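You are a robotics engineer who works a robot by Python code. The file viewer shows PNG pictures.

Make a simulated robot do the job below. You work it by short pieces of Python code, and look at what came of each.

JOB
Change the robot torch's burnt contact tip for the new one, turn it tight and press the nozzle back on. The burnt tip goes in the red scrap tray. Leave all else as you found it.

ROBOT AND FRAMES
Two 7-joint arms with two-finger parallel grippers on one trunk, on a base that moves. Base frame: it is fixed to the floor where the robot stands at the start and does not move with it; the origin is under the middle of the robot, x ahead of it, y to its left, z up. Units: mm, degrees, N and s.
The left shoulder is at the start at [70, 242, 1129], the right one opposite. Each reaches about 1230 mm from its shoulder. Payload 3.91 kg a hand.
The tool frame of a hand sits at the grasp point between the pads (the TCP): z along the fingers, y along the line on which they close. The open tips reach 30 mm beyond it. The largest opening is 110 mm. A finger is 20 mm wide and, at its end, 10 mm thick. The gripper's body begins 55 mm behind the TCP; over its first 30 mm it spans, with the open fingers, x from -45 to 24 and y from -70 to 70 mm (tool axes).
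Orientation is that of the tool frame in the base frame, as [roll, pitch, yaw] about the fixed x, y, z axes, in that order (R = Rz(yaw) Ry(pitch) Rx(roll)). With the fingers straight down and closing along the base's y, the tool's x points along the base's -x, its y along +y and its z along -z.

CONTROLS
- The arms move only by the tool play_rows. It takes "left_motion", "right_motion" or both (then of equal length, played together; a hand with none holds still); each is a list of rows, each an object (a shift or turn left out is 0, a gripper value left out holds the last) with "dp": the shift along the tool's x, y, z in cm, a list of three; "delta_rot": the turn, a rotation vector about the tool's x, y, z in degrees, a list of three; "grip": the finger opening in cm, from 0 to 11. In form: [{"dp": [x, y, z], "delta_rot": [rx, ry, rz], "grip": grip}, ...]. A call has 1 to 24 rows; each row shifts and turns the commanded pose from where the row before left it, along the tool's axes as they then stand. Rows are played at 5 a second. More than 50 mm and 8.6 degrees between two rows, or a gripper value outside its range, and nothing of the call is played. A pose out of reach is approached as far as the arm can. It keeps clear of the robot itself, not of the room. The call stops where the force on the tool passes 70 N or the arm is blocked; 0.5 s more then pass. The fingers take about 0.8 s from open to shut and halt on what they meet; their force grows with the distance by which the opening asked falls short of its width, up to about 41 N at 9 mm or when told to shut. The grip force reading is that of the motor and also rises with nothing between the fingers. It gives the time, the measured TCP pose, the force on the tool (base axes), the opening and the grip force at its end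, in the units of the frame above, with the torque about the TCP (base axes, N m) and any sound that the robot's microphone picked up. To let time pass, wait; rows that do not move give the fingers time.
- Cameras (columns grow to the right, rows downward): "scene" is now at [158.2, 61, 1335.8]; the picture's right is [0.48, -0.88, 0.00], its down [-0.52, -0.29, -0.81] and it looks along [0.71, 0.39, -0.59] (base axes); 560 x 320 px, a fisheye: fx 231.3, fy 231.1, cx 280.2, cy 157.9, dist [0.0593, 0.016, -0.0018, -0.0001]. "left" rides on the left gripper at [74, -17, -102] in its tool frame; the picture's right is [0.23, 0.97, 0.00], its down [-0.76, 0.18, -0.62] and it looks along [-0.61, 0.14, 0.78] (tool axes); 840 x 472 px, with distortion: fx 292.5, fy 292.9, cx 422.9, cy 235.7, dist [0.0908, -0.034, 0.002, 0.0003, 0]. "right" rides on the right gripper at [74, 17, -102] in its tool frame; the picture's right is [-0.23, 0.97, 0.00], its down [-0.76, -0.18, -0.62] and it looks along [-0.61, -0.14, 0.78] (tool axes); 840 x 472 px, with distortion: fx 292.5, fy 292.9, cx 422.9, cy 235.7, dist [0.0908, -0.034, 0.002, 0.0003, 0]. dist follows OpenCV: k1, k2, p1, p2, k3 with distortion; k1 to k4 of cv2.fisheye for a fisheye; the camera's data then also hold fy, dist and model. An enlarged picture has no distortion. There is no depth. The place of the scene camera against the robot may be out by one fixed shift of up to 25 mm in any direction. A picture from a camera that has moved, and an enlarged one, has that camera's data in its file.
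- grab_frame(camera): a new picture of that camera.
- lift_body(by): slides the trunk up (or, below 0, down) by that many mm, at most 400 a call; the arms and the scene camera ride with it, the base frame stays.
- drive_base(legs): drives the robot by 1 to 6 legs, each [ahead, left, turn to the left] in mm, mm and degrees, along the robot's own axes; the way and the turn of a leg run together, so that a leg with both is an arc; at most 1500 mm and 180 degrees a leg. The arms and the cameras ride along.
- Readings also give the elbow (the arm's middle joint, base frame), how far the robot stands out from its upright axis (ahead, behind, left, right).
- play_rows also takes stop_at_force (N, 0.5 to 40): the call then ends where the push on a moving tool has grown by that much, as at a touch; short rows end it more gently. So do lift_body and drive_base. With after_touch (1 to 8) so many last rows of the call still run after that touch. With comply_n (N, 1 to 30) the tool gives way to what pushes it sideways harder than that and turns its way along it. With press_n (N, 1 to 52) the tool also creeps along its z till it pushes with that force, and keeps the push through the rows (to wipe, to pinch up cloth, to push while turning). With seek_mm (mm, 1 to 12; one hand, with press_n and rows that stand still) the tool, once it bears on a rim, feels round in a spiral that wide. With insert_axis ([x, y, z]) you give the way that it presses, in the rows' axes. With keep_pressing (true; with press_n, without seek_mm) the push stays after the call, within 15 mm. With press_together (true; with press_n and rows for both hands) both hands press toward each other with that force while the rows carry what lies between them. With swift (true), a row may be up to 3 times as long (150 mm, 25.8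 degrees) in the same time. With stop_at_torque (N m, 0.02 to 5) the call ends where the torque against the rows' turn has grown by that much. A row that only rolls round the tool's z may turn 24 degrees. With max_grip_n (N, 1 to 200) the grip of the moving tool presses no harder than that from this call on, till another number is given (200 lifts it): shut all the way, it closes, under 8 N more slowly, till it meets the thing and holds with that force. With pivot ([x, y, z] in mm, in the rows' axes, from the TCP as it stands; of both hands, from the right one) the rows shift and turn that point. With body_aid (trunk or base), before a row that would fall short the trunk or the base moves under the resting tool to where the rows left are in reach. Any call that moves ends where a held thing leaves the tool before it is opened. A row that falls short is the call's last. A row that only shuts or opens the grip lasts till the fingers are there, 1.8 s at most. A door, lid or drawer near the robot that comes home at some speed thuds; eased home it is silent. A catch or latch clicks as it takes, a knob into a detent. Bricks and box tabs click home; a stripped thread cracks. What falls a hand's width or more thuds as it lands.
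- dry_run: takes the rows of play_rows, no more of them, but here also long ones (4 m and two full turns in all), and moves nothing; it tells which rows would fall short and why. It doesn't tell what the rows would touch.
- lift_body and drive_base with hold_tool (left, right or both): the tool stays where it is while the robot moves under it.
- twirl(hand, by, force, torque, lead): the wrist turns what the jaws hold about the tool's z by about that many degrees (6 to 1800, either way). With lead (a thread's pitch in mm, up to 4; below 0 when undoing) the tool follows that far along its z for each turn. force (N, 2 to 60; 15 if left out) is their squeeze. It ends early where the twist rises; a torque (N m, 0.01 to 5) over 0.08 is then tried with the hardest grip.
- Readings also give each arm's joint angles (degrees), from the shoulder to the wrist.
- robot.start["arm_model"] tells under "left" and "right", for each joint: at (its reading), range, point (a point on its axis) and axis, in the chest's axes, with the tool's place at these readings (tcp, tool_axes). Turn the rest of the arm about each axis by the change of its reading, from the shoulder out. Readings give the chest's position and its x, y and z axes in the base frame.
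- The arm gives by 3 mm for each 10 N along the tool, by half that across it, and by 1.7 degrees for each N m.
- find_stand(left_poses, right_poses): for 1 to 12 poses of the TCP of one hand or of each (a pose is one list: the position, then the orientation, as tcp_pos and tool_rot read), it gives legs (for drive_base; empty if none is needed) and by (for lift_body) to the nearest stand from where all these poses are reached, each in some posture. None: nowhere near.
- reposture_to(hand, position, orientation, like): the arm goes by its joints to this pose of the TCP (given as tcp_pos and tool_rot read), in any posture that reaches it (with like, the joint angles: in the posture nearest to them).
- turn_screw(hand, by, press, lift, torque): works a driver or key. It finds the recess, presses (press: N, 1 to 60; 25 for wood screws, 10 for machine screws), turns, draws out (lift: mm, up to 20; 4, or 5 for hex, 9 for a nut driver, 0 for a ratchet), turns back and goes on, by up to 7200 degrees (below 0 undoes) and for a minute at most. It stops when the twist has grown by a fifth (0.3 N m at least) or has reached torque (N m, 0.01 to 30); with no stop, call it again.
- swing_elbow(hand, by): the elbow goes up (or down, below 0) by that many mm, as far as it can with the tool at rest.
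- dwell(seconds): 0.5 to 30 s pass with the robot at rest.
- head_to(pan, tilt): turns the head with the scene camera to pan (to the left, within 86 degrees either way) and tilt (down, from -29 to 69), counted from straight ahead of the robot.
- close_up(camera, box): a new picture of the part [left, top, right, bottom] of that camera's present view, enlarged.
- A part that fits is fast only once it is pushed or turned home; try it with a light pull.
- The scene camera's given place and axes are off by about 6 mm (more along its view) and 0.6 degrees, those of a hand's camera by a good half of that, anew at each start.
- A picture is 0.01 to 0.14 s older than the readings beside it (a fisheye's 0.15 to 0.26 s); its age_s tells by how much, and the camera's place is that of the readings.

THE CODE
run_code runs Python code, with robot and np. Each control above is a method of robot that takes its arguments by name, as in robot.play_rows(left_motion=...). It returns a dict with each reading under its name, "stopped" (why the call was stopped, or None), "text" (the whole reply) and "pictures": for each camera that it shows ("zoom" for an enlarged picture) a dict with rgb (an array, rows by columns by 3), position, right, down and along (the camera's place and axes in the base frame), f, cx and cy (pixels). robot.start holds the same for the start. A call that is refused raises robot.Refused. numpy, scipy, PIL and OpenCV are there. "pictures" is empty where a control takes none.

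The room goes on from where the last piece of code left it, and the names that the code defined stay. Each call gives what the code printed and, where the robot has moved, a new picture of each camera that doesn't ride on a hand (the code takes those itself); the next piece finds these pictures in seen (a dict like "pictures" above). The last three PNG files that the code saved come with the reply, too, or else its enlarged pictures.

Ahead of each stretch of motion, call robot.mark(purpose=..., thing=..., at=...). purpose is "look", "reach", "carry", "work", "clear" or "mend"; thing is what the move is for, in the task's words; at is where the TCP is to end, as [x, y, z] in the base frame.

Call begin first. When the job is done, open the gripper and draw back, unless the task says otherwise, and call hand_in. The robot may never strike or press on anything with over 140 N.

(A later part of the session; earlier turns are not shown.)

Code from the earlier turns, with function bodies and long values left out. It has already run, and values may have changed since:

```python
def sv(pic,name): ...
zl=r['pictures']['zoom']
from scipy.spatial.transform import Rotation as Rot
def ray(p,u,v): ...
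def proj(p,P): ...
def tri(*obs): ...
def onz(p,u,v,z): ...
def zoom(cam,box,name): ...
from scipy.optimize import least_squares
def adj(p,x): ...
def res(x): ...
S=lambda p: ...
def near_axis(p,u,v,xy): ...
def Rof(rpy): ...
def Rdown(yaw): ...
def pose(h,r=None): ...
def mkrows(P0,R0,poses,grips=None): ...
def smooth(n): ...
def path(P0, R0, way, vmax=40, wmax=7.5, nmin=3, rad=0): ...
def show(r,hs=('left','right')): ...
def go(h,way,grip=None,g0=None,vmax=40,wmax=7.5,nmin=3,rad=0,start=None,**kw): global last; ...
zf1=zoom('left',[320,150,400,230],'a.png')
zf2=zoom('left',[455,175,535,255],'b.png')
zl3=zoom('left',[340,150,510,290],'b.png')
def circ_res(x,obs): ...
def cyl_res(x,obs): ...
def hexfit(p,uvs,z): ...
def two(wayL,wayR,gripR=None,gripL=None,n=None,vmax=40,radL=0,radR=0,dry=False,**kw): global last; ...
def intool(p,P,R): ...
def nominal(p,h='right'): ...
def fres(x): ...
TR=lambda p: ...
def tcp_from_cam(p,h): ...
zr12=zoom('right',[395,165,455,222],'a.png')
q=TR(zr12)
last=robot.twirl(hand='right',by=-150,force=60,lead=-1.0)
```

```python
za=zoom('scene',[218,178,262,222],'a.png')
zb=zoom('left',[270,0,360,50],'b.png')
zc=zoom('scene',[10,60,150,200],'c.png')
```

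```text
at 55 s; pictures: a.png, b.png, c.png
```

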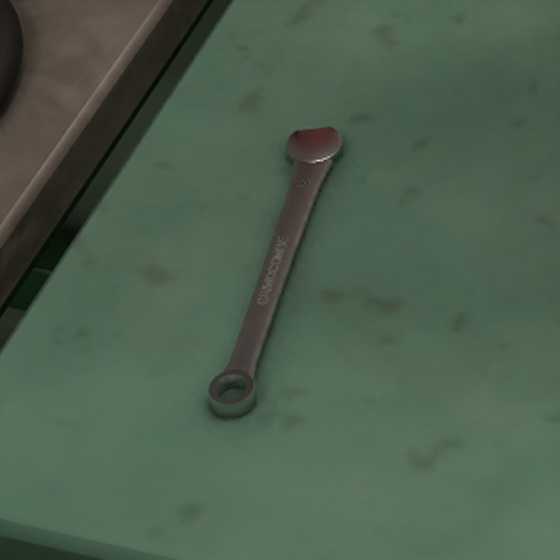

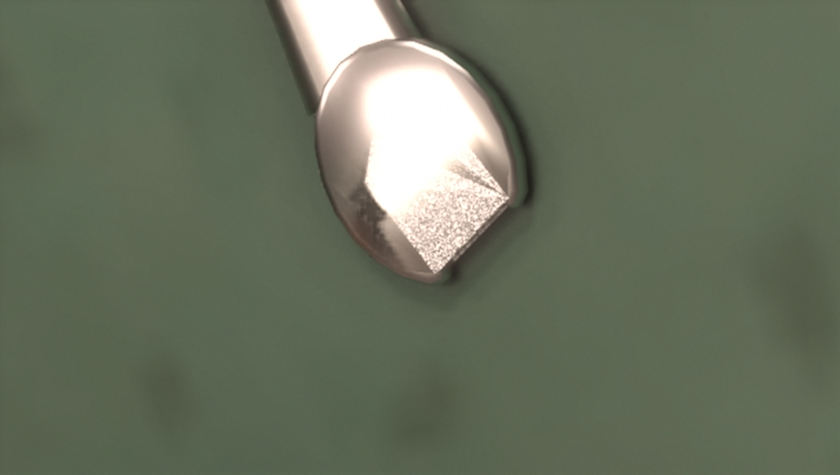

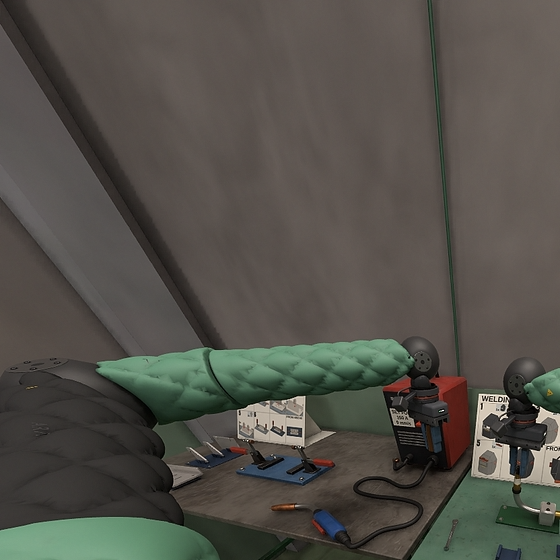

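```python
tipGrip=pose('right')
P,R=pose('right')
wr=[(P+[0,0,52],R),([645,305,1085],Rdown(10))]
wl=[([570,577,900],Rdown(25))]
two(wl,wr,dry=True,radR=0.4)
robot.mark(purpose='carry',thing='nozzle',at=[570,577,882])
two(wl,wr,radR=0.4,n=14)
l14=robot.grab_frame(camera='left')['pictures']['left']; sv(l14,'a.png')
r14=robot.grab_frame(camera='right')['pictures']['right']; sv(r14,'b.png')
```

```text
every row is in reach
clock 59.0 stopped None
left [571.4, 573.3, 902.4] [-179.7, -0.1, -155.2] F [0.1, 0.6, -0.6] T [-0.02, 0.02, 0.03] w 24.3 g 39.9 q [-48.8, 116.3, 38.5, 137.5, 91.6, -68.2, 90.4]
right [646.9, 304.2, 1085.4] [-179.9, 0.2, -169.9] F [-0.2, -0.3, 0.7] T [0.02, -0.01, 0.0] w 14.4 g 0.1 q [95.7, 26.7, -78.7, 117.4, -79.6, 99.8, -98.0]
  > left joints allow a turn about the tool's z of: [260.0, -80.0]
  > right joints allow a turn about the tool's z of: [310.0, -70.0]
at 59 s; pictures: scene, a.png, b.png
```

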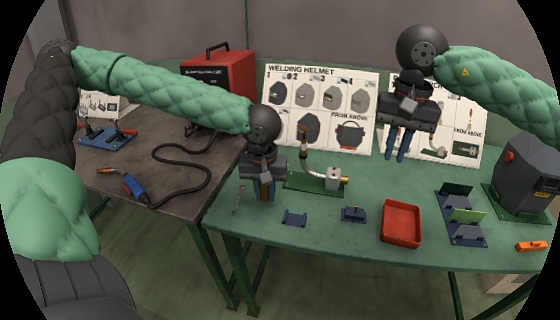

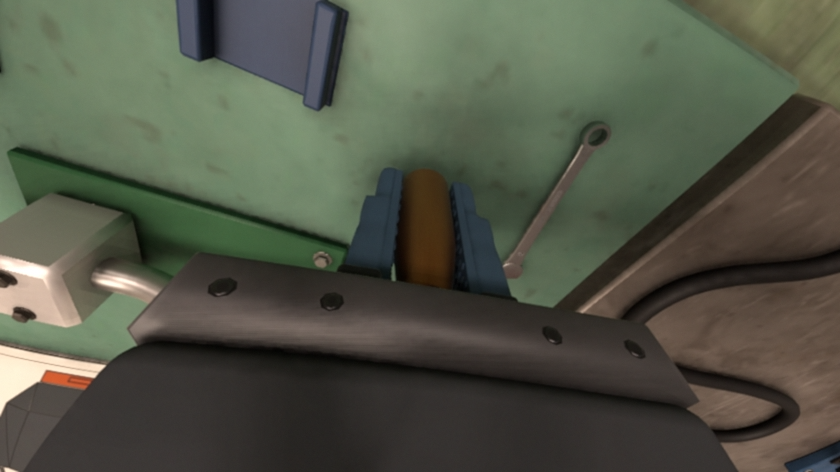

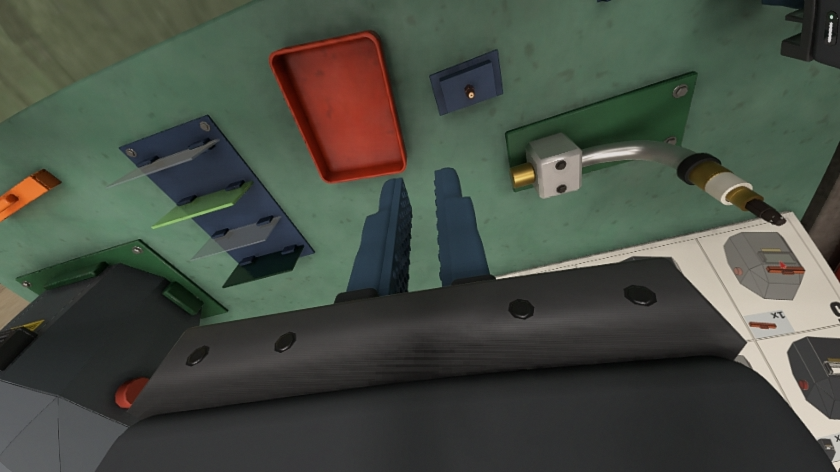

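```python
zl14=zoom('left',[490,105,630,290],'a.png')
last=robot.play_rows(left_motion=[{'dp':[0,0,0.5]}]*2+[{'dp':[0,0,0.2]}]*9,stop_at_force=3); show(last,('left',))
zs14=zoom('scene',[235,165,290,220],'b.png')
```

```text
clock 61.4 stopped stopped in row 9 (left hand): the force on the tool changed by as much as was asked; the commanded pose now lies on the row's line, as far along as the tool got
left [570.2, 575.9, 880.1] [-179.7, -0.1, -155.2] F [-0.1, -0.2, -0.1] T [0.0, 0.0, 0.01] w 24.3 g 41.3 q [-49.7, 117.2, 36.0, 137.2, 89.3, -65.6, 91.0]
  > left joints allow a turn about the tool's z of: [260.0, -80.0]
  > stopped in row 9 (left hand): the force on the tool changed by as much as was asked; the commanded pose now lies on the row's line, as far along as the tool got
at 61 s; pictures: scene, a.png, b.png
```

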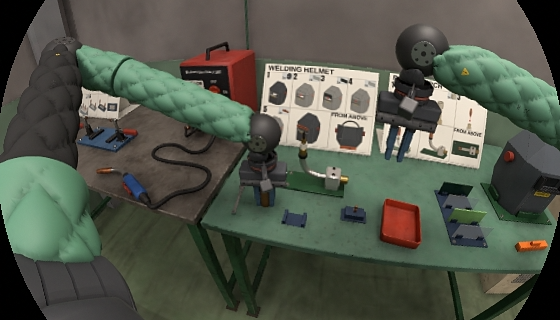

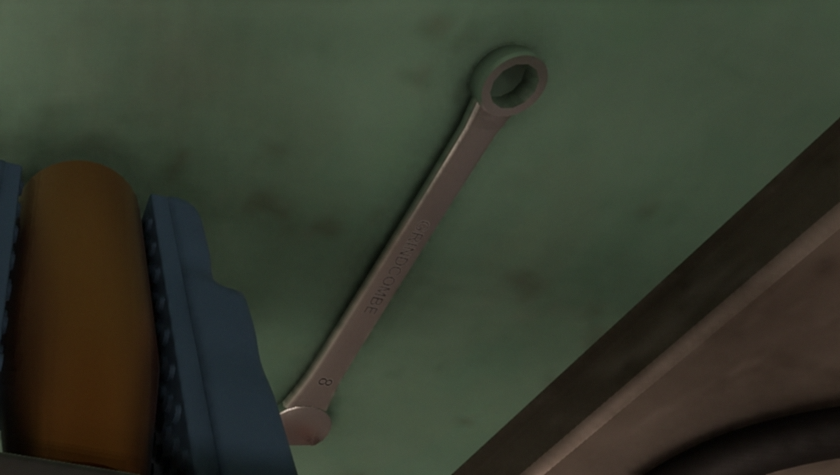

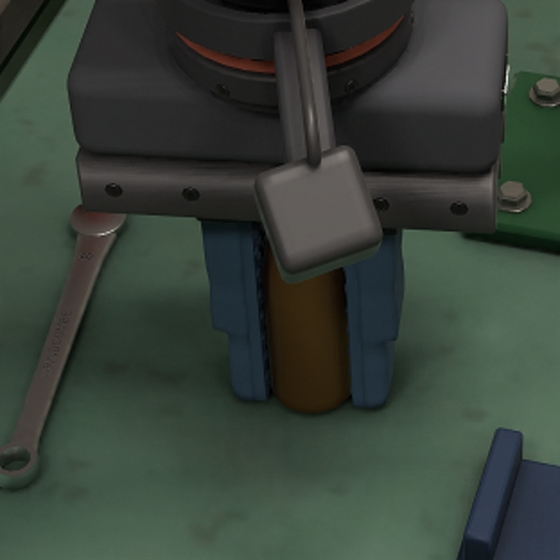

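```python
nozDown=pose('left')
zl15=zoom('left',[500,110,660,300],'a.png')
print(tri((zl14,514,85),(zl,334,73)), tri((zl14,325,381),(zl,427,358)))
for z in(849,851,853): print(z,onz(zl14,514,85,z).round(1),onz(zl14,325,381,z-2).round(1), onz(zl,334,73,z).round(1),onz(zl,427,358,z-2).round(1))
```

```text
(array([501. , 631.8, 850.6]), [0.1, 0.1]) (array([578.9, 666.1, 848.6]), [0.2, 0.2])
849 [501.  632.9 849. ] [579.9 667.6 847. ] [501.2 631.4 849. ] [579.4 665.9 847. ]
851 [501.1 631.5 851. ] [579.  665.8 849. ] [500.8 631.8 851. ] [578.6 666.2 849. ]
853 [501.2 630.2 853. ] [578.1 664.  851. ] [500.4 632.2 853. ] [577.7 666.4 851. ]
at 61 s; pictures: a.png
```

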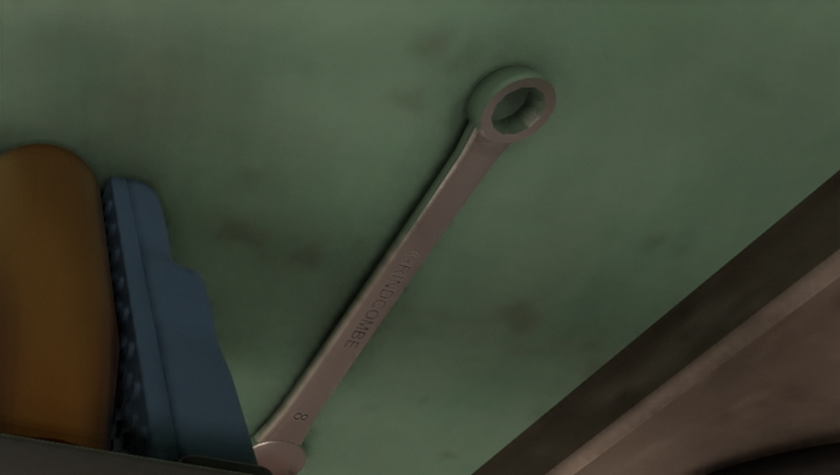

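```python
robot.mark(purpose='clear',thing='nozzle',at=[570,576,965])
last=robot.play_rows(left_motion=[{'grip':4.2}])
P,R=pose('left')
G=np.array([551.3,653.8,0])
robot.mark(purpose='reach',thing='spanner',at=[551.3,653.8,877])
ps=path(P,R,[(P+[0,0,92],R),(G+[0,0,972],Rdown(23.8)),(G+[0,0,892],Rdown(23.8))],vmax=28,rad=0.6)
n=len(ps); gr=[4.2 if i<n*0.45 else max(2.4,4.2-(i-n*0.45)*0.6) for i in range(n)]
for p_,_ in ps: print(p_.round())
last=robot.play_rows(left_motion=mkrows(P,R,ps,gr)); show(last,('left',))
l16=robot.grab_frame(camera='left')['pictures']['left']; sv(l16,'a.png')
zl16=zoom('left',[340,50,520,290],'b.png')
u,v=proj(l16,[501,631.6,851]); zl17=zoom('left',[u-35,v-22,u+35,v+22],'c.png')
```

```text
[570. 574. 890.]
[570. 574. 905.]
[570. 574. 923.]
[570. 574. 944.]
[569. 577. 966.]
[565. 595. 972.]
[559. 621. 972.]
[554. 644. 971.]
[551. 654. 956.]
[551. 654. 935.]
[551. 654. 916.]
[551. 654. 902.]
[551. 654. 892.]
clock 65.2 stopped None
left [551.8, 654.5, 892.2] [179.7, 0.0, -156.0] F [-0.5, -0.1, 0.3] T [0.0, 0.02, 0.04] w 23.9 g 0.0 q [-41.4, 103.4, 31.2, 137.3, 88.4, -75.4, 79.5]
  > left joints allow a turn about the tool's z of: [250.0, -90.0]
at 65 s; pictures: scene, a.png, b.png, c.png
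```

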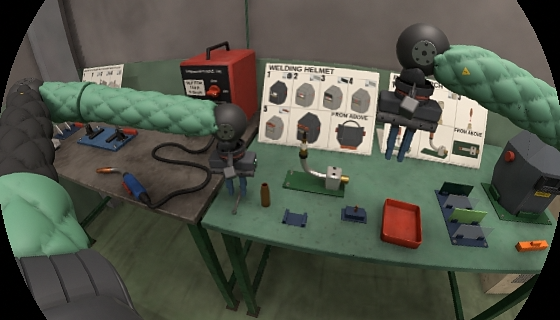

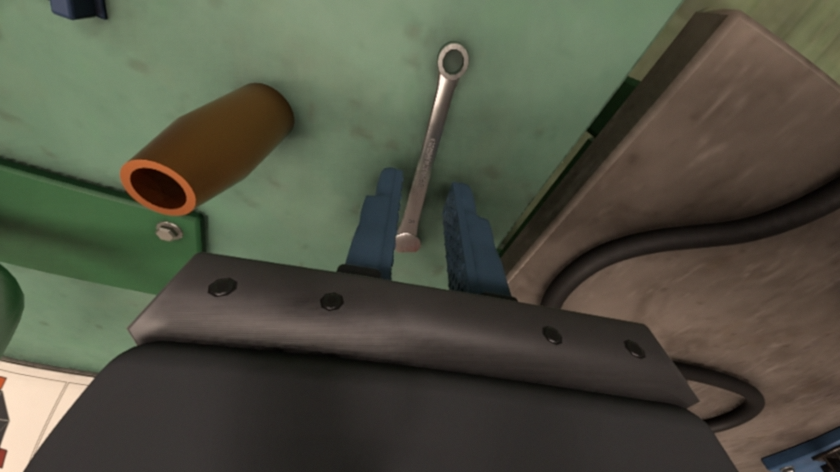

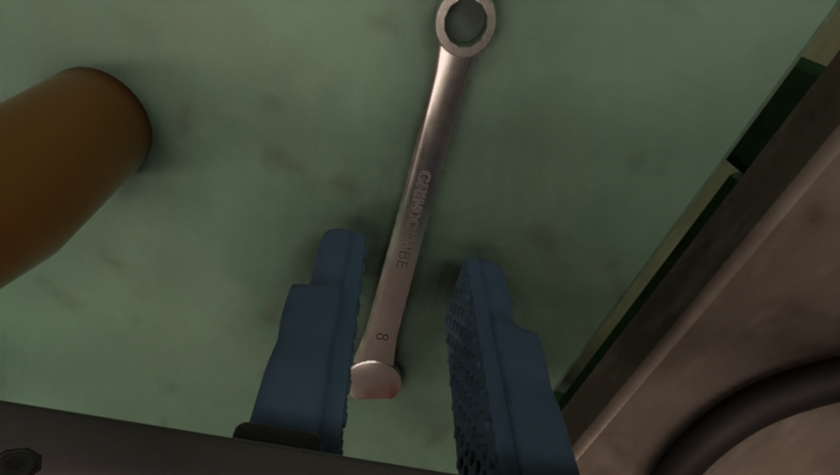

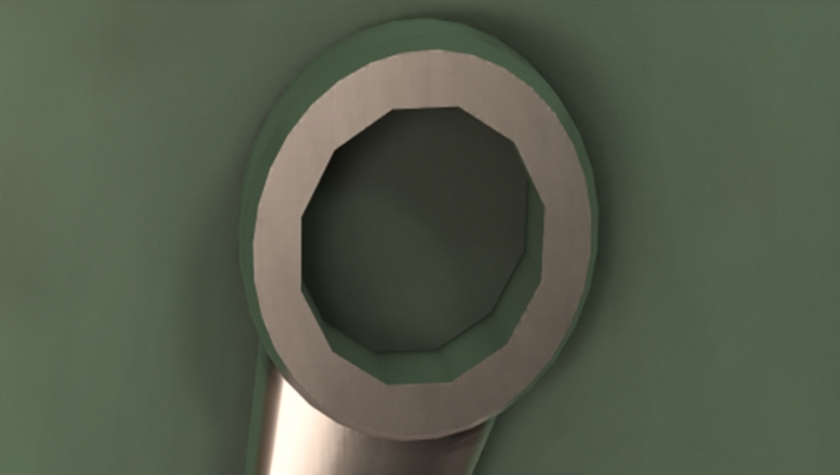

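```python
zf3=zoom('left',[370,155,490,225],'a.png')
P,R=pose('left')
V=[(459,106),(392,109),(335,149),(301,218),(301,290),(332,351),(388,384),(452,382),(505,345),(541,279),(545,207),(515,143)]
Q=np.array([onz(zl17,u,v,851.5) for u,v in V]); c=Q.mean(0); print(c.round(2), np.linalg.norm(Q-c,axis=1).round(2), (np.degrees(np.arctan2(*(Q-c)[:,1::-1].T))%30).round(1))
print([np.linalg.norm(onz(zl17,u,v,851.5)-c).round(2) for u,v in[(253,250),(591,230),(437,50),(410,440)]])
print('8 mark',onz(zl16,383,338,849.5),'shank edges',[ (R.T@(onz(zl16,u,v,849)-P)).round(1) for u,v in[(440,47),(472,58),(407,200),(433,200),(378,300),(404,300)]])
print('ring in tool',R.T@(c-P))
# bottom rim of hole gives thickness
for zb_ in (844,845,846,847):
    Qb=np.array([onz(zl17,u,v,zb_) for u,v in[(379,351),(440,349),(491,314),(525,250)]]); print(zb_,(Qb-Q[[6,7,8,9]]).round(2).mean(0))
```

```text
[501.23 631.95 851.5 ] [4.67 4.66 4.67 4.66 4.66 4.67 4.63 4.68 4.63 4.63 4.67 4.65] [24.2 24.5 24.  24.9 24.2 23.9 24.6 25.  23.5 24.8 24.  23.9]
[np.float64(6.31), np.float64(6.27), np.float64(6.28), np.float64(6.45)]
8 mark [579.00029041 666.67439655 849.5       ] shank edges [array([49.4, -4.1, 43.2]), array([48.9,  3.3, 43.2]), array([13.8, -3.1, 43.2]), array([15.3,  3.4, 43.2]), array([-17.3,  -4.3,  43.2]), array([-15.6,   3. ,  43.2])]
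ring in tool [55.37301323 -0.24704895 40.69926436]
844 [ 0.0075  0.3025 -7.5   ]
845 [-0.0625  0.12   -6.5   ]
846 [-0.13   -0.0675 -5.5   ]
847 [-0.1975 -0.25   -4.5   ]
at 65 s; pictures: a.png
```

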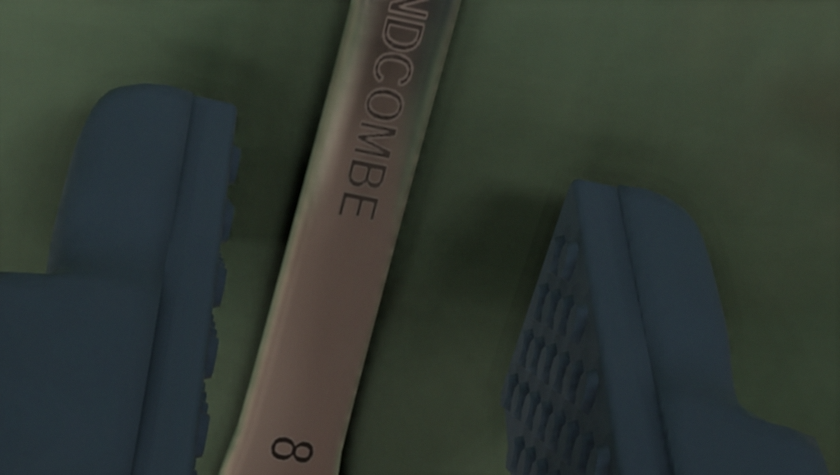

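```python
foL=[(zf1,457,75,1,-1,59.8),(zf2,372,82,1,1,59.8),(zf2,296,259,-1,1,59.8),(zf3,237,104,1,-1,23.9),(zf3,576,180,1,1,23.9),(zf3,505,400,-1,1,23.9),(zl3,291,58,1,-1,40.2),(zl3,567,119,1,1,40.2),(zl3,527,222,-1,1,40.2)]
def fresL(x):
    out=[]
    for p,u,v,sx,sy,w in foL:
        q=adj(nominal(p,'left'),x[:6]); o,d=ray(q,u,v); X=np.array([sx*x[6],sy*(w/2+x[7]),30])
        out+=list(np.cross(X-o,d)/0.2)
    return np.array(out+list(x[:3]/2)+list(x[3:6]/0.25)+[(x[6]-9.7)/0.2,(x[7]-0.75)/0.2])
s=least_squares(fresL,[0,0,0,0,0,0,9,0.5]); print(s.x.round(2), np.abs(s.fun).max().round(1)); LX=s.x[:6]
TL=lambda p:adj(nominal(p,'left'),LX)
print('ring',np.mean([onz(TL(zl17),u,v,40.7) for u,v in V],axis=0),'8',onz(TL(zf3),291,450,42.7))
robot.mark(purpose='reach',thing='spanner',at=[551.5,654,876])
last=robot.play_rows(left_motion=[{'dp':[0,0,0.5],'grip':2.0},{'dp':[0,0,0.5],'grip':1.7}]+[{'dp':[0,0,0.15]}]*7,stop_at_force=2.5); show(last,('left',))
zf4=zoom('left',[370,150,490,220],'a.png')
```

```text
[ 1.4  -1.04 -0.44  0.02  0.05 -0.08  9.8   0.76] 2.5
ring [57.26054308 -0.98571899 40.7       ] 8 [-28.26916594  -1.24526183  42.7       ]
clock 66.8 stopped stopped in row 6 (left hand): the force on the tool changed by as much as was asked; the commanded pose now lies on the row's line, as far along as the tool got
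left [551.8, 655.3, 880.6] [179.7, 0.2, -156.0] F [0.4, -0.2, 0.2] T [0.02, 0.03, 0.01] w 16.4 g 0.1 q [-42.3, 103.7, 30.4, 137.2, 87.0, -74.1, 79.9]
  > left joints allow a turn about the tool's z of: [250.0, -90.0]
  > stopped in row 6 (left hand): the force on the tool changed by as much as was asked; the commanded pose now lies on the row's line, as far along as the tool got
at 67 s; pictures: scene, a.png
```

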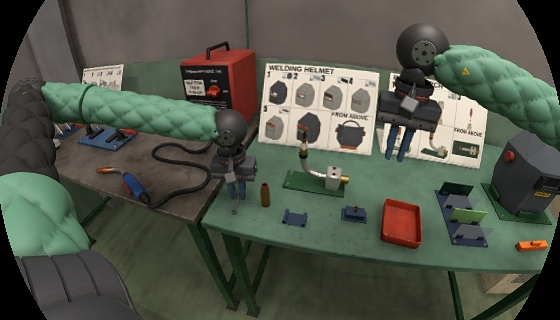

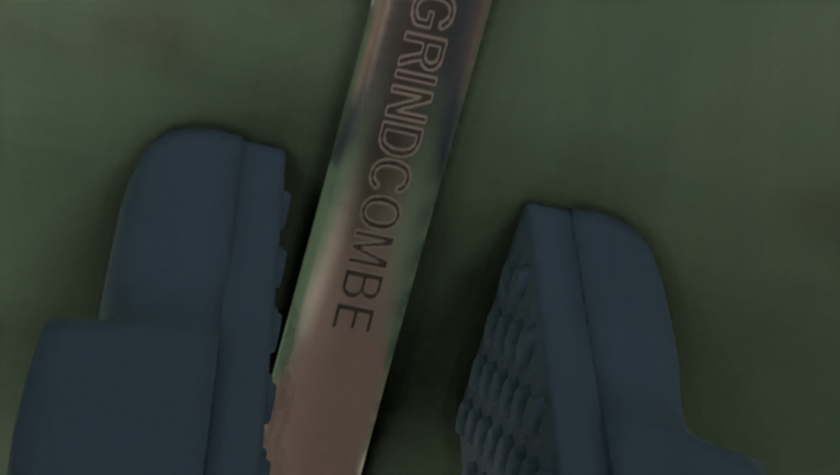

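```python
l18=robot.grab_frame(camera='left')['pictures']['left']
u,v=proj(TL(l18),[57,-1,25]); print(u,v); zl18=zoom('left',[u-40,v-24,u+40,v+24],'a.png')
zs18=zoom('scene',[215,180,255,220],'b.png')
print([onz(TL(zf4),u,v,27).round(2) for u,v in[(372,0),(492,0),(278,375),(383,375)]])
```

```text
456.1573169797028 70.58481938969817
[array([23.48, -6.  , 27.  ]), array([25.34,  1.86, 27.  ]), array([-7.19, -6.14, 27.  ]), array([-5.33,  1.68, 27.  ])]
at 67 s; pictures: a.png, b.png
```

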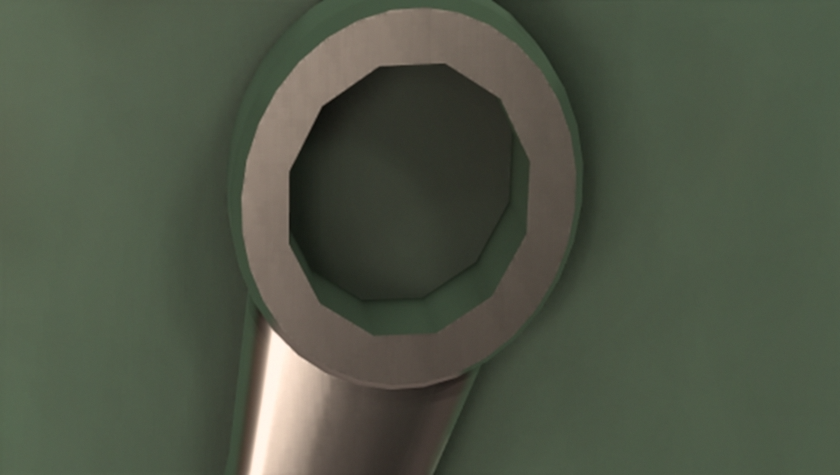

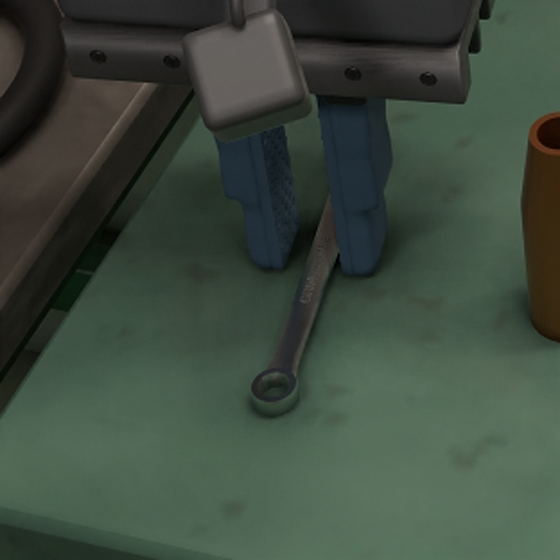

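```python
V2=[(445,63),(379,66),(322,107),(289,173),(289,243),(320,302),(374,335),(437,334),(491,297),(527,233),(530,162),(501,99)]
for z in (24,25,26):
    Q=np.array([onz(TL(zl18),u,v,z) for u,v in V2]); c=Q.mean(0); print(c.round(2), np.linalg.norm(Q-c,axis=1).mean().round(3), (np.degrees(np.arctan2(*(Q-c)[:,1::-1].T))%30).round(1))
spanHome=pose('left')
last=robot.play_rows(left_motion=[{'dp':[0,-0.2,0],'grip':1.3},{'grip':0},{}]); show(last,('left',))
spanGrip=pose('left')
zl19=zoom('left',[416,46,496,94],'a.png')
zf5=zoom('left',[370,150,490,220],'b.png')
```

```text
[57.87 -1.84 24.  ] 4.547 [29.5 29.4 29.3 29.  29.9  0.1 29.6 29.4  0.1 29.2 29.8 29.9]
[57.73 -1.71 25.  ] 4.583 [29.5 29.4 29.3 29.  29.9  0.1 29.6 29.4  0.1 29.2 29.8 29.9]
[57.6  -1.59 26.  ] 4.619 [29.5 29.4 29.3 29.  29.9  0.1 29.6 29.4  0.1 29.2 29.8 29.9]
clock 67.7 stopped None
left [551.8, 652.4, 879.7] [179.8, 0.1, -156.0] F [-2.5, 0.5, 2.2] T [-0.01, 0.05, -0.03] w 7.5 g 40.5 q [-42.6, 104.2, 30.5, 137.1, 87.2, -73.7, 80.1]
  > left joints allow a turn about the tool's z of: [250.0, -90.0]
at 68 s; pictures: scene, a.png, b.png
```

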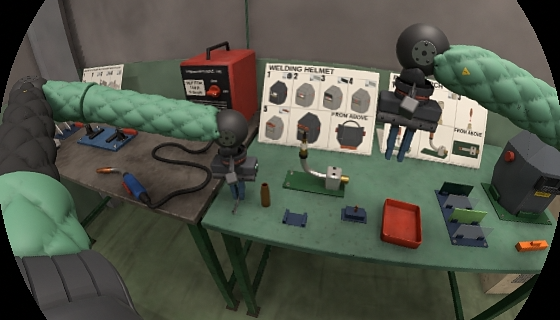

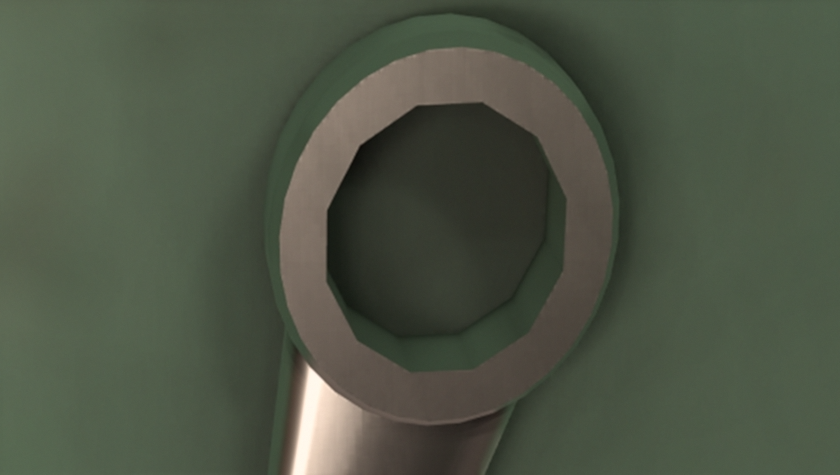

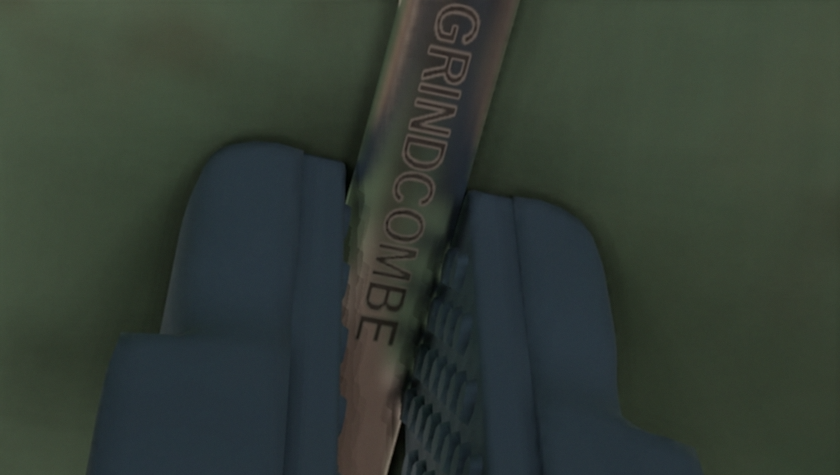

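```python
def ringfit(z_,Vs,z=25.5,t=True):
    Q=np.array([onz(TL(z_),u,v,z) for u,v in Vs]); c=Q.mean(0)
    a=np.degrees(np.angle(np.mean(np.exp(12j*np.arctan2(*(Q-c)[:,1::-1].T))))/12)
    print('ring',c.round(2),'R',np.linalg.norm(Q-c,axis=1).mean().round(3),'phase',a.round(1)); return c
V3=[(483,102),(417,105),(360,145),(327,211),(327,281),(358,340),(412,372),(474,371),(527,335),(563,271),(566,200),(538,137)]
ringT=ringfit(zl19,V3)
AX=np.array([698.3,530.3])
Rh=Rdown(15)
H=np.array([*AX,0])-Rh@np.array([ringT[0],ringT[1],0]); H[2]=1066
robot.mark(purpose='carry',thing='spanner',at=H.round(1).tolist())
P,R=pose('left')
go('left',[(P+[3,0,85],R),([722,575,1080],Rdown(17)),(H,Rh)],vmax=32,rad=0.7)
zl20=zoom('left',[416,46,496,94],'a.png')
zs20=zoom('scene',[283,112,333,162],'b.png')
zr20=zoom('right',[730,175,840,275],'c.png')
```

```text
ring [ 5.709e+01 -1.000e-02  2.550e+01] R 4.606 phase -0.6
clock 71.3 stopped None
left [753.1, 544.9, 1066.3] [-179.9, 0.2, -164.9] F [0.0, 0.5, 0.2] T [-0.01, 0.0, 0.02] w 7.5 g 40.9 q [-44.7, 131.2, 47.4, 113.0, 113.7, -74.7, 65.3]
  > left joints allow a turn about the tool's z of: [240.0, -120.0]
at 71 s; pictures: scene, a.png, b.png, c.png
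```

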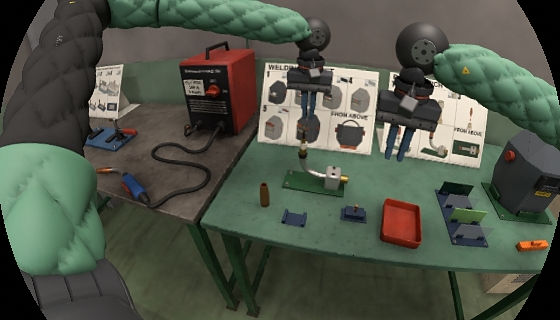

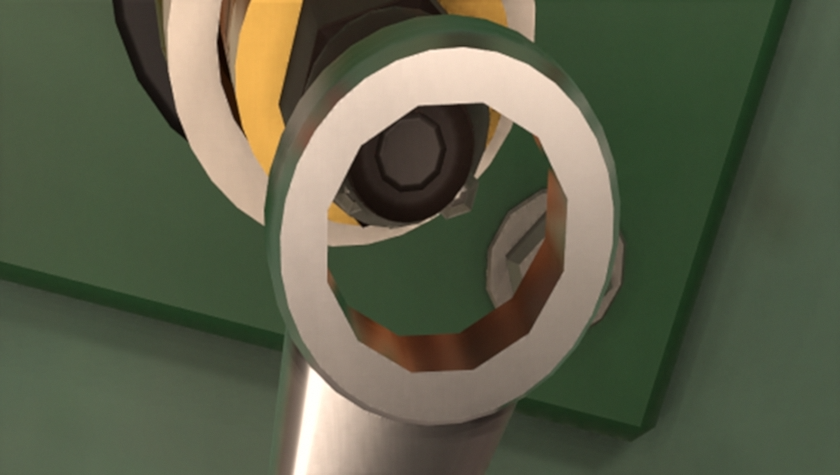

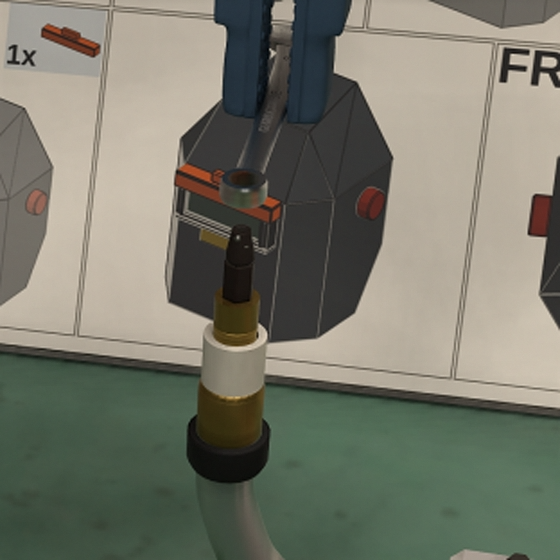

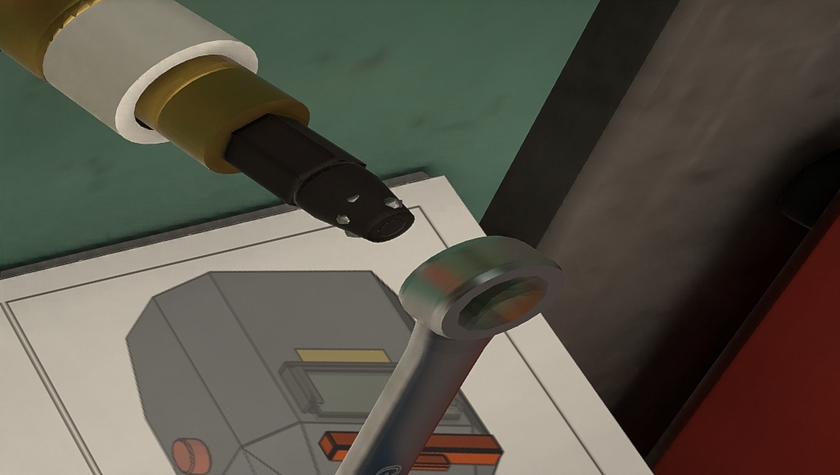

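```python
a=tri((zl20,411,151),(zr20,392,226)); b=tri((zl20,447,237),(zr20,503,305)); print(a,b,b[0]-a[0])
a2=tri((zl20,411,151),(S(zs20),241,229)); b2=tri((zl20,447,237),(S(zs20),244,180)); print(a2,b2,b2[0]-a2[0])
dz=(b[0]-a[0])[2]
tT=onz(TL(zl20),411,151,25.5+dz); print(tT, tT-ringT)
print('hex edge',[onz(TL(zl20),u,v,25.5+dz+22) for u,v in[(279,100),(301,3)]])
```

```text
(array([ 699.3,  531.8, 1024.7]), [0.2, 0.2]) (array([ 699.7,  531.9, 1041. ]), [0.4, 0.4]) [ 0.4  0.1 16.3]
(array([ 699.4,  533.3, 1019.3]), [0.6, 0.6]) (array([ 700. ,  533.6, 1034.3]), [0.4, 0.4]) [ 0.6  0.3 15. ]
[57.59769994 -0.13084525 41.8       ] [ 0.50848298 -0.1179185  16.3       ]
hex edge [array([55.46759771, -4.12033966, 63.8       ]), array([59.48332671, -4.17608707, 63.8       ])]
at 71 s; pictures: none, as the robot has not moved
```

```python
robot.mark(purpose='work',thing='spanner',at=[752.6,544.7,1036.5])
rows=[{'dp':[0.05,-0.01,0.4]},{'dp':[0,0,0.4]}]+[{'dp':[0,0,0.2]}]*11
last=robot.play_rows(left_motion=rows,stop_at_force=2.5); show(last,('left',))
zl21=zoom('left',[416,46,496,94],'a.png')
zs21=zoom('scene',[283,112,333,162],'b.png')
zr21=zoom('right',[730,175,840,275],'c.png')
```

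```text
clock 73.4 stopped stopped in row 8 (left hand): the force on the tool changed by as much as was asked; the commanded pose now lies on the row's line, as far along as the tool got
left [752.9, 544.9, 1048.8] [-179.9, 0.2, -164.7] F [-2.0, -1.8, -1.4] T [-0.01, 0.0, 0.0] w 7.5 g 41.0 q [-45.6, 131.3, 46.6, 113.4, 112.8, -73.2, 65.8]
  > left joints allow a turn about the tool's z of: [240.0, -110.0]
  > stopped in row 8 (left hand): the force on the tool changed by as much as was asked; the commanded pose now lies on the row's line, as far along as the tool got
at 73 s; pictures: scene, a.png, b.png, c.png
```

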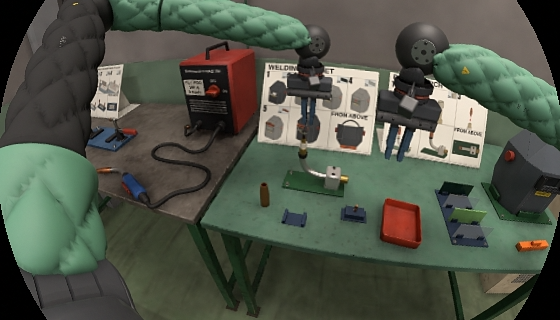

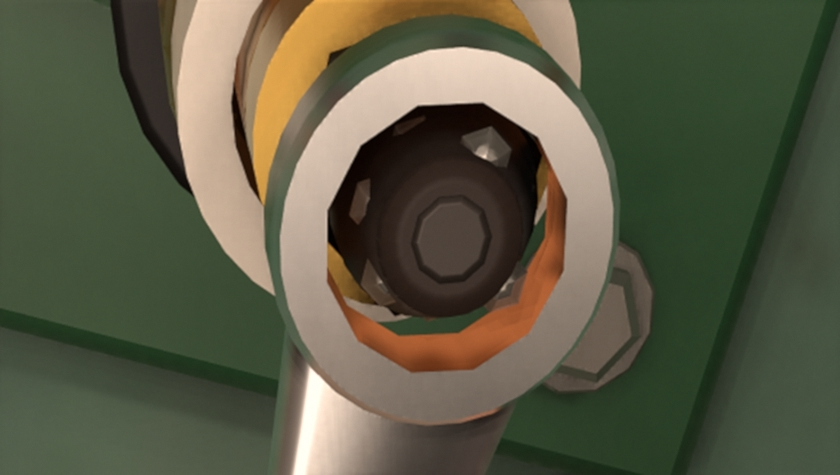

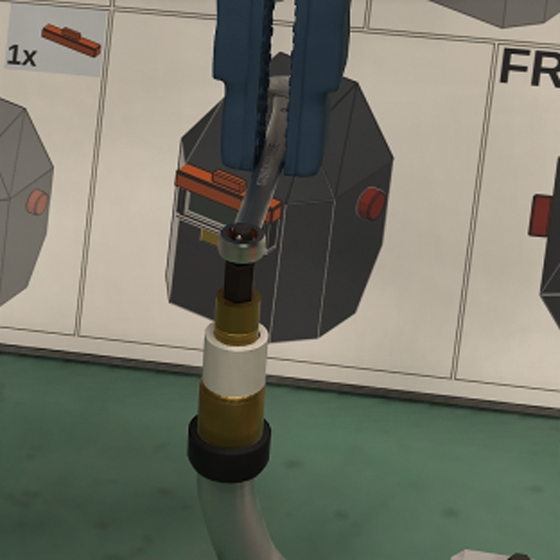

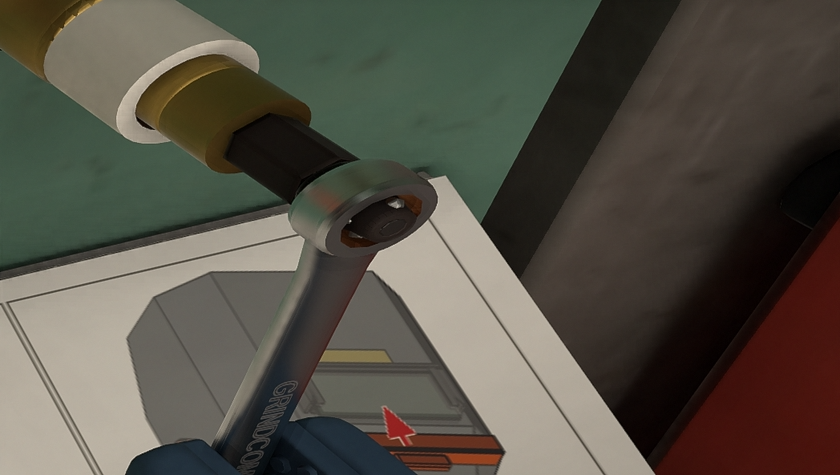

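```python
rows=[{'dp':[0.02,-0.01,0.1]}]+[{'dp':[0,0,0.15]}]*8
last=robot.play_rows(left_motion=rows,stop_at_force=5); show(last,('left',))
zl22=zoom('left',[416,46,496,94],'a.png')
zs22=zoom('scene',[283,112,333,162],'b.png')
zr22=zoom('right',[730,175,840,275],'c.png')
```

```text
clock 75.4 stopped stopped in row 7 (left hand): the force on the tool changed by as much as was asked; the commanded pose now lies on the row's line, as far along as the tool got
left [752.8, 545.5, 1044.1] [-179.9, -0.1, -164.4] F [-1.5, -2.3, 0.2] T [-0.05, 0.09, 0.09] w 7.5 g 41.3 q [-45.9, 131.3, 46.4, 113.4, 112.8, -72.8, 65.9]
  > left joints allow a turn about the tool's z of: [240.0, -110.0]
  > stopped in row 7 (left hand): the force on the tool changed by as much as was asked; the commanded pose now lies on the row's line, as far along as the tool got
at 75 s; pictures: scene, a.png, b.png, c.png
```

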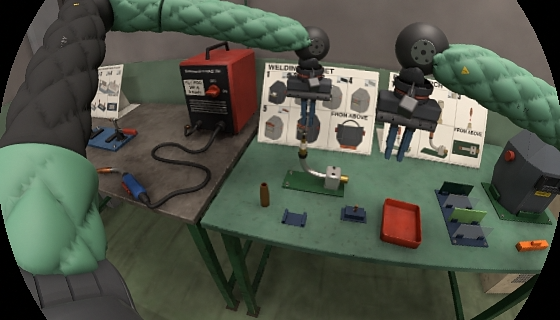

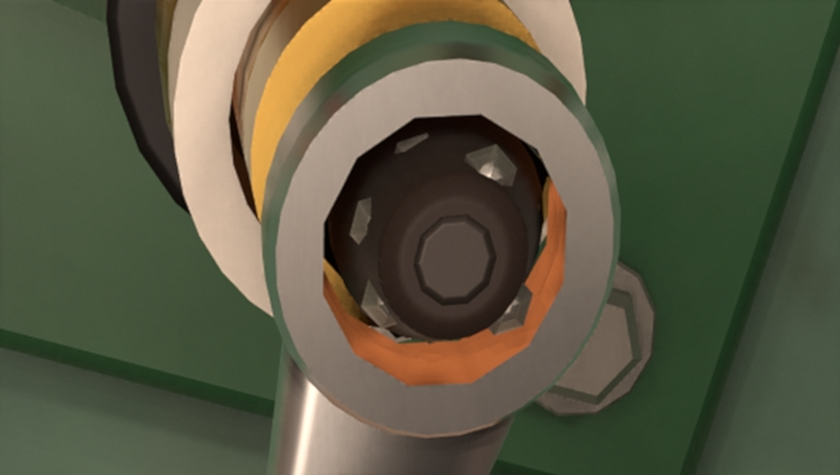

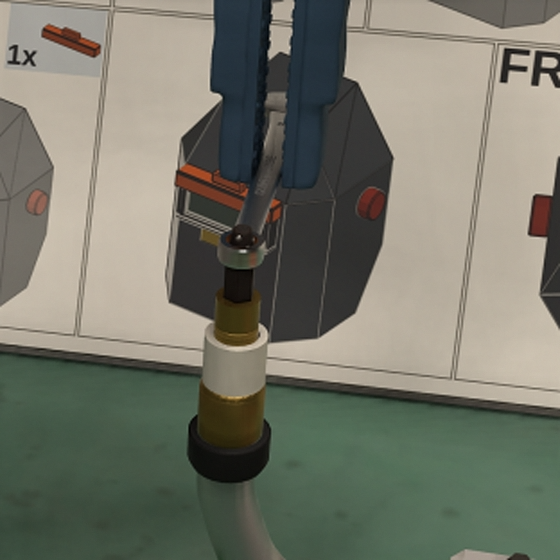

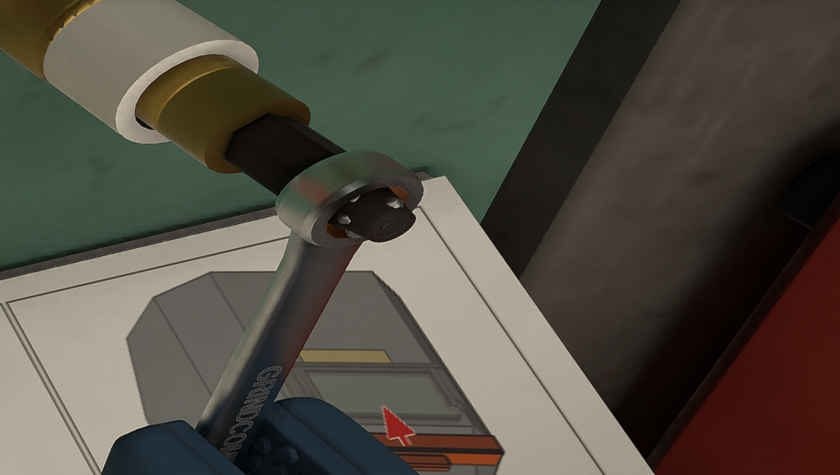

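```python
V4=[(481,114),(414,117),(357,157),(324,223),(323,293),(354,352),(408,386),(471,385),(526,349),(563,285),(567,212),(538,149)]
a=tri((zl22,455,259),(zr22,392,226)); b=tri((zl22,445,250),(zr22,363,214)); print(a,b,b[0]-a[0])
for z in (23,23.5,24): c=ringfit(zl22,V4,z)
print('tip top',[onz(TL(zl22),455,259,z).round(2) for z in(19,19.5,20)])
print('ring before', tri((zl21,447,237),(zr21,382,220))[0]-tri((zl21,452,239),(zr21,392,226))[0])
zr23=zoom('right',[748,195,798,240],'c.png')
print(near_axis(zr22,392,226,a[0][:2]), near_axis(zr20,325,183,a[0][:2]), near_axis(zr20,257,138,a[0][:2]))
```

```text
(array([ 699.7,  531.5, 1024.6]), [0.0, 0.0]) (array([ 700.2,  531.6, 1020.7]), [0.2, 0.2]) [ 0.5  0.1 -3.9]
ring [57.03 -0.32 23.  ] R 4.586 phase -0.3
ring [56.96 -0.25 23.5 ] R 4.604 phase -0.3
ring [56.89 -0.18 24.  ] R 4.623 phase -0.3
tip top [array([57.55, -0.44, 19.  ]), array([57.47, -0.37, 19.5 ]), array([57.4 , -0.29, 20.  ])]
ring before [ 0.1  0.1 -1.5]
(array([ 699.7,  531.5, 1024.6]), 0.0, np.float64(304.5467695607862)) (array([ 699.5,  531.6, 1014.3]), 0.2, np.float64(310.04893698635163)) (array([ 699.5,  531.6, 1002.5]), 0.2, np.float64(316.7083542457011))
at 75 s; pictures: c.png
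```

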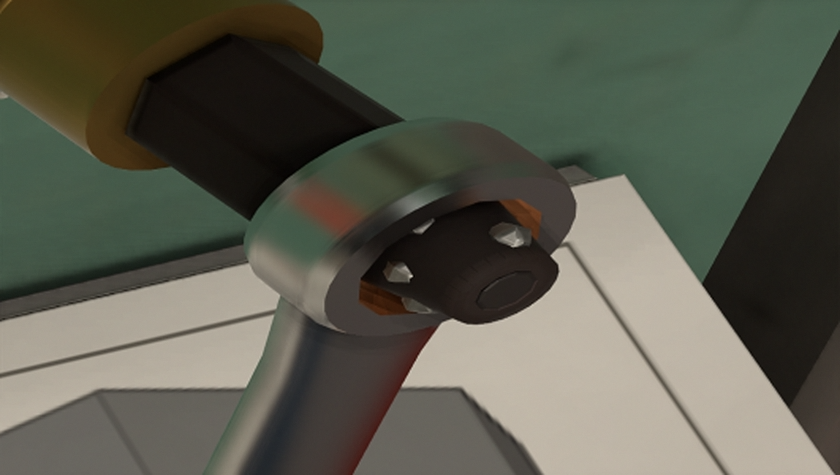

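```python
robot.mark(purpose='work',thing='spanner',at=[752.2,544.7,1047])
rows=[{'dp':[0.04,-0.02,-0.06],'delta_rot':[0,-1,0]},{'dp':[0.03,-0.015,-0.04],'delta_rot':[0,-1,0]},{},{}]
last=robot.play_rows(left_motion=rows,pivot=[57,0,27]); show(last,('left',)); print(last.get('left_mean force'))
zl24=zoom('left',[416,46,496,94],'a.png')
zr24=zoom('right',[748,195,798,240],'c.png')
```

```text
clock 76.2 stopped None
left [752.1, 544.0, 1047.3] [180.0, 2.0, -165.0] F [-3.1, -1.5, -1.5] T [-0.04, 0.09, 0.02] w 7.5 g 40.5 q [-45.2, 131.3, 46.1, 114.4, 110.9, -71.9, 66.7]
  > left joints allow a turn about the tool's z of: [240.0, -110.0]
[-2.72, -0.98, -0.31]
at 76 s; pictures: scene, a.png, c.png
```

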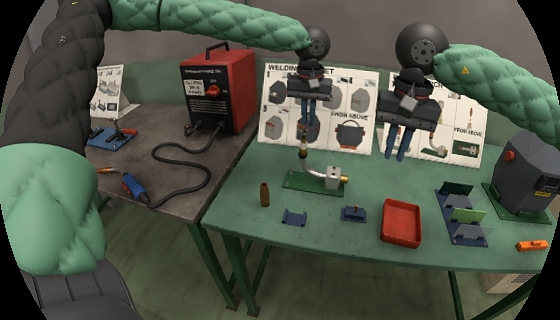

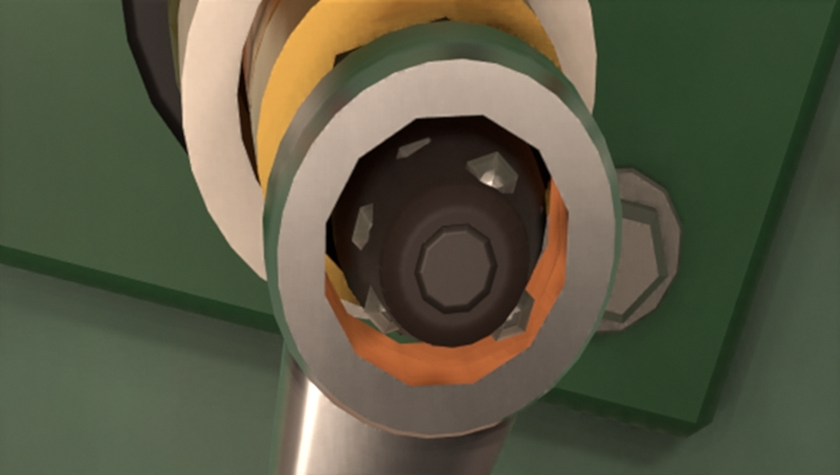

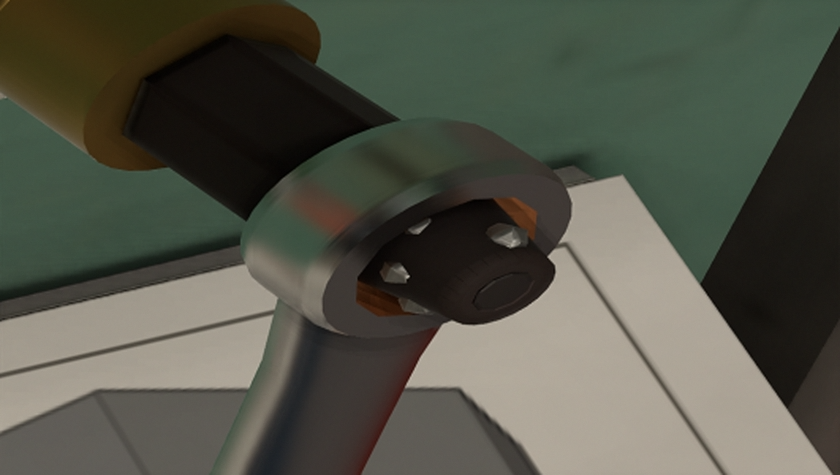

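```python
def relring(zl_,tip,ring,dz):
    # offset of the tip's axis from the ring centre, base xy, from one left picture; dz = tip top above ring top
    P,R=pose('left'); q=TL(zl_)
    c=onz(q,*ring,RZ); o,d=ray(q,*tip)
    up=R.T@np.array([0,0,1.]); t=((c-o)@up+dz)/(d@up); T=o+t*d
    off=T-c-dz*up
    print('tip axis - ring (tool)',off.round(2)); return off
RZ=23.5
relring(zl24,(457,268),(446,250),3.9)
print(tri((zl24,457,268),(zr24,503,292))[0]-tri((zl24,446,250),(zr24,441,256))[0])
```

```text
tip axis - ring (tool) [ 0.24  0.01 -0.01]
[-0.3 -0.2  4.2]
at 76 s; pictures: none, as the robot has not moved
```

```python
def brows(h,steps):
    # steps: (base shift mm, base rotvec deg) -> rows (for use with or without pivot)
    P,R=pose(h); rows=[]
    for st in steps:
        d=np.array(st[0],float); w=np.array(st[1] if len(st)>1 else [0,0,0],float)
        row={'dp':(R.T@d/10).tolist(),'delta_rot':(R.T@w).tolist()}
        if len(st)>2: row['grip']=st[2]
        rows.append(row); R=Rot.from_rotvec(w,degrees=True).as_matrix()@R
    return rows
robot.mark(purpose='work',thing='spanner',at=[751.6,543.8,1038])
last=robot.play_rows(left_motion=brows('left',[([-0.5,-0.17,0],)]+[([0,0,-1],)]*8),stop_at_force=3); show(last,('left',))
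zl25=zoom('left',[416,46,496,94],'a.png')
zr25=zoom('right',[748,195,798,240],'c.png')
```

```text
clock 77.7 stopped stopped in row 5 (left hand): the force on the tool changed by as much as was asked; the commanded pose now lies on the row's line, as far along as the tool got
left [751.6, 544.6, 1046.0] [-179.8, 2.3, -165.0] F [1.1, -0.1, -0.6] T [-0.02, -0.05, 0.03] w 7.5 g 41.5 q [-45.0, 131.2, 46.0, 114.7, 110.7, -71.7, 66.9]
  > left joints allow a turn about the tool's z of: [240.0, -110.0]
  > stopped in row 5 (left hand): the force on the tool changed by as much as was asked; the commanded pose now lies on the row's line, as far along as the tool got
at 78 s; pictures: scene, a.png, c.png
```

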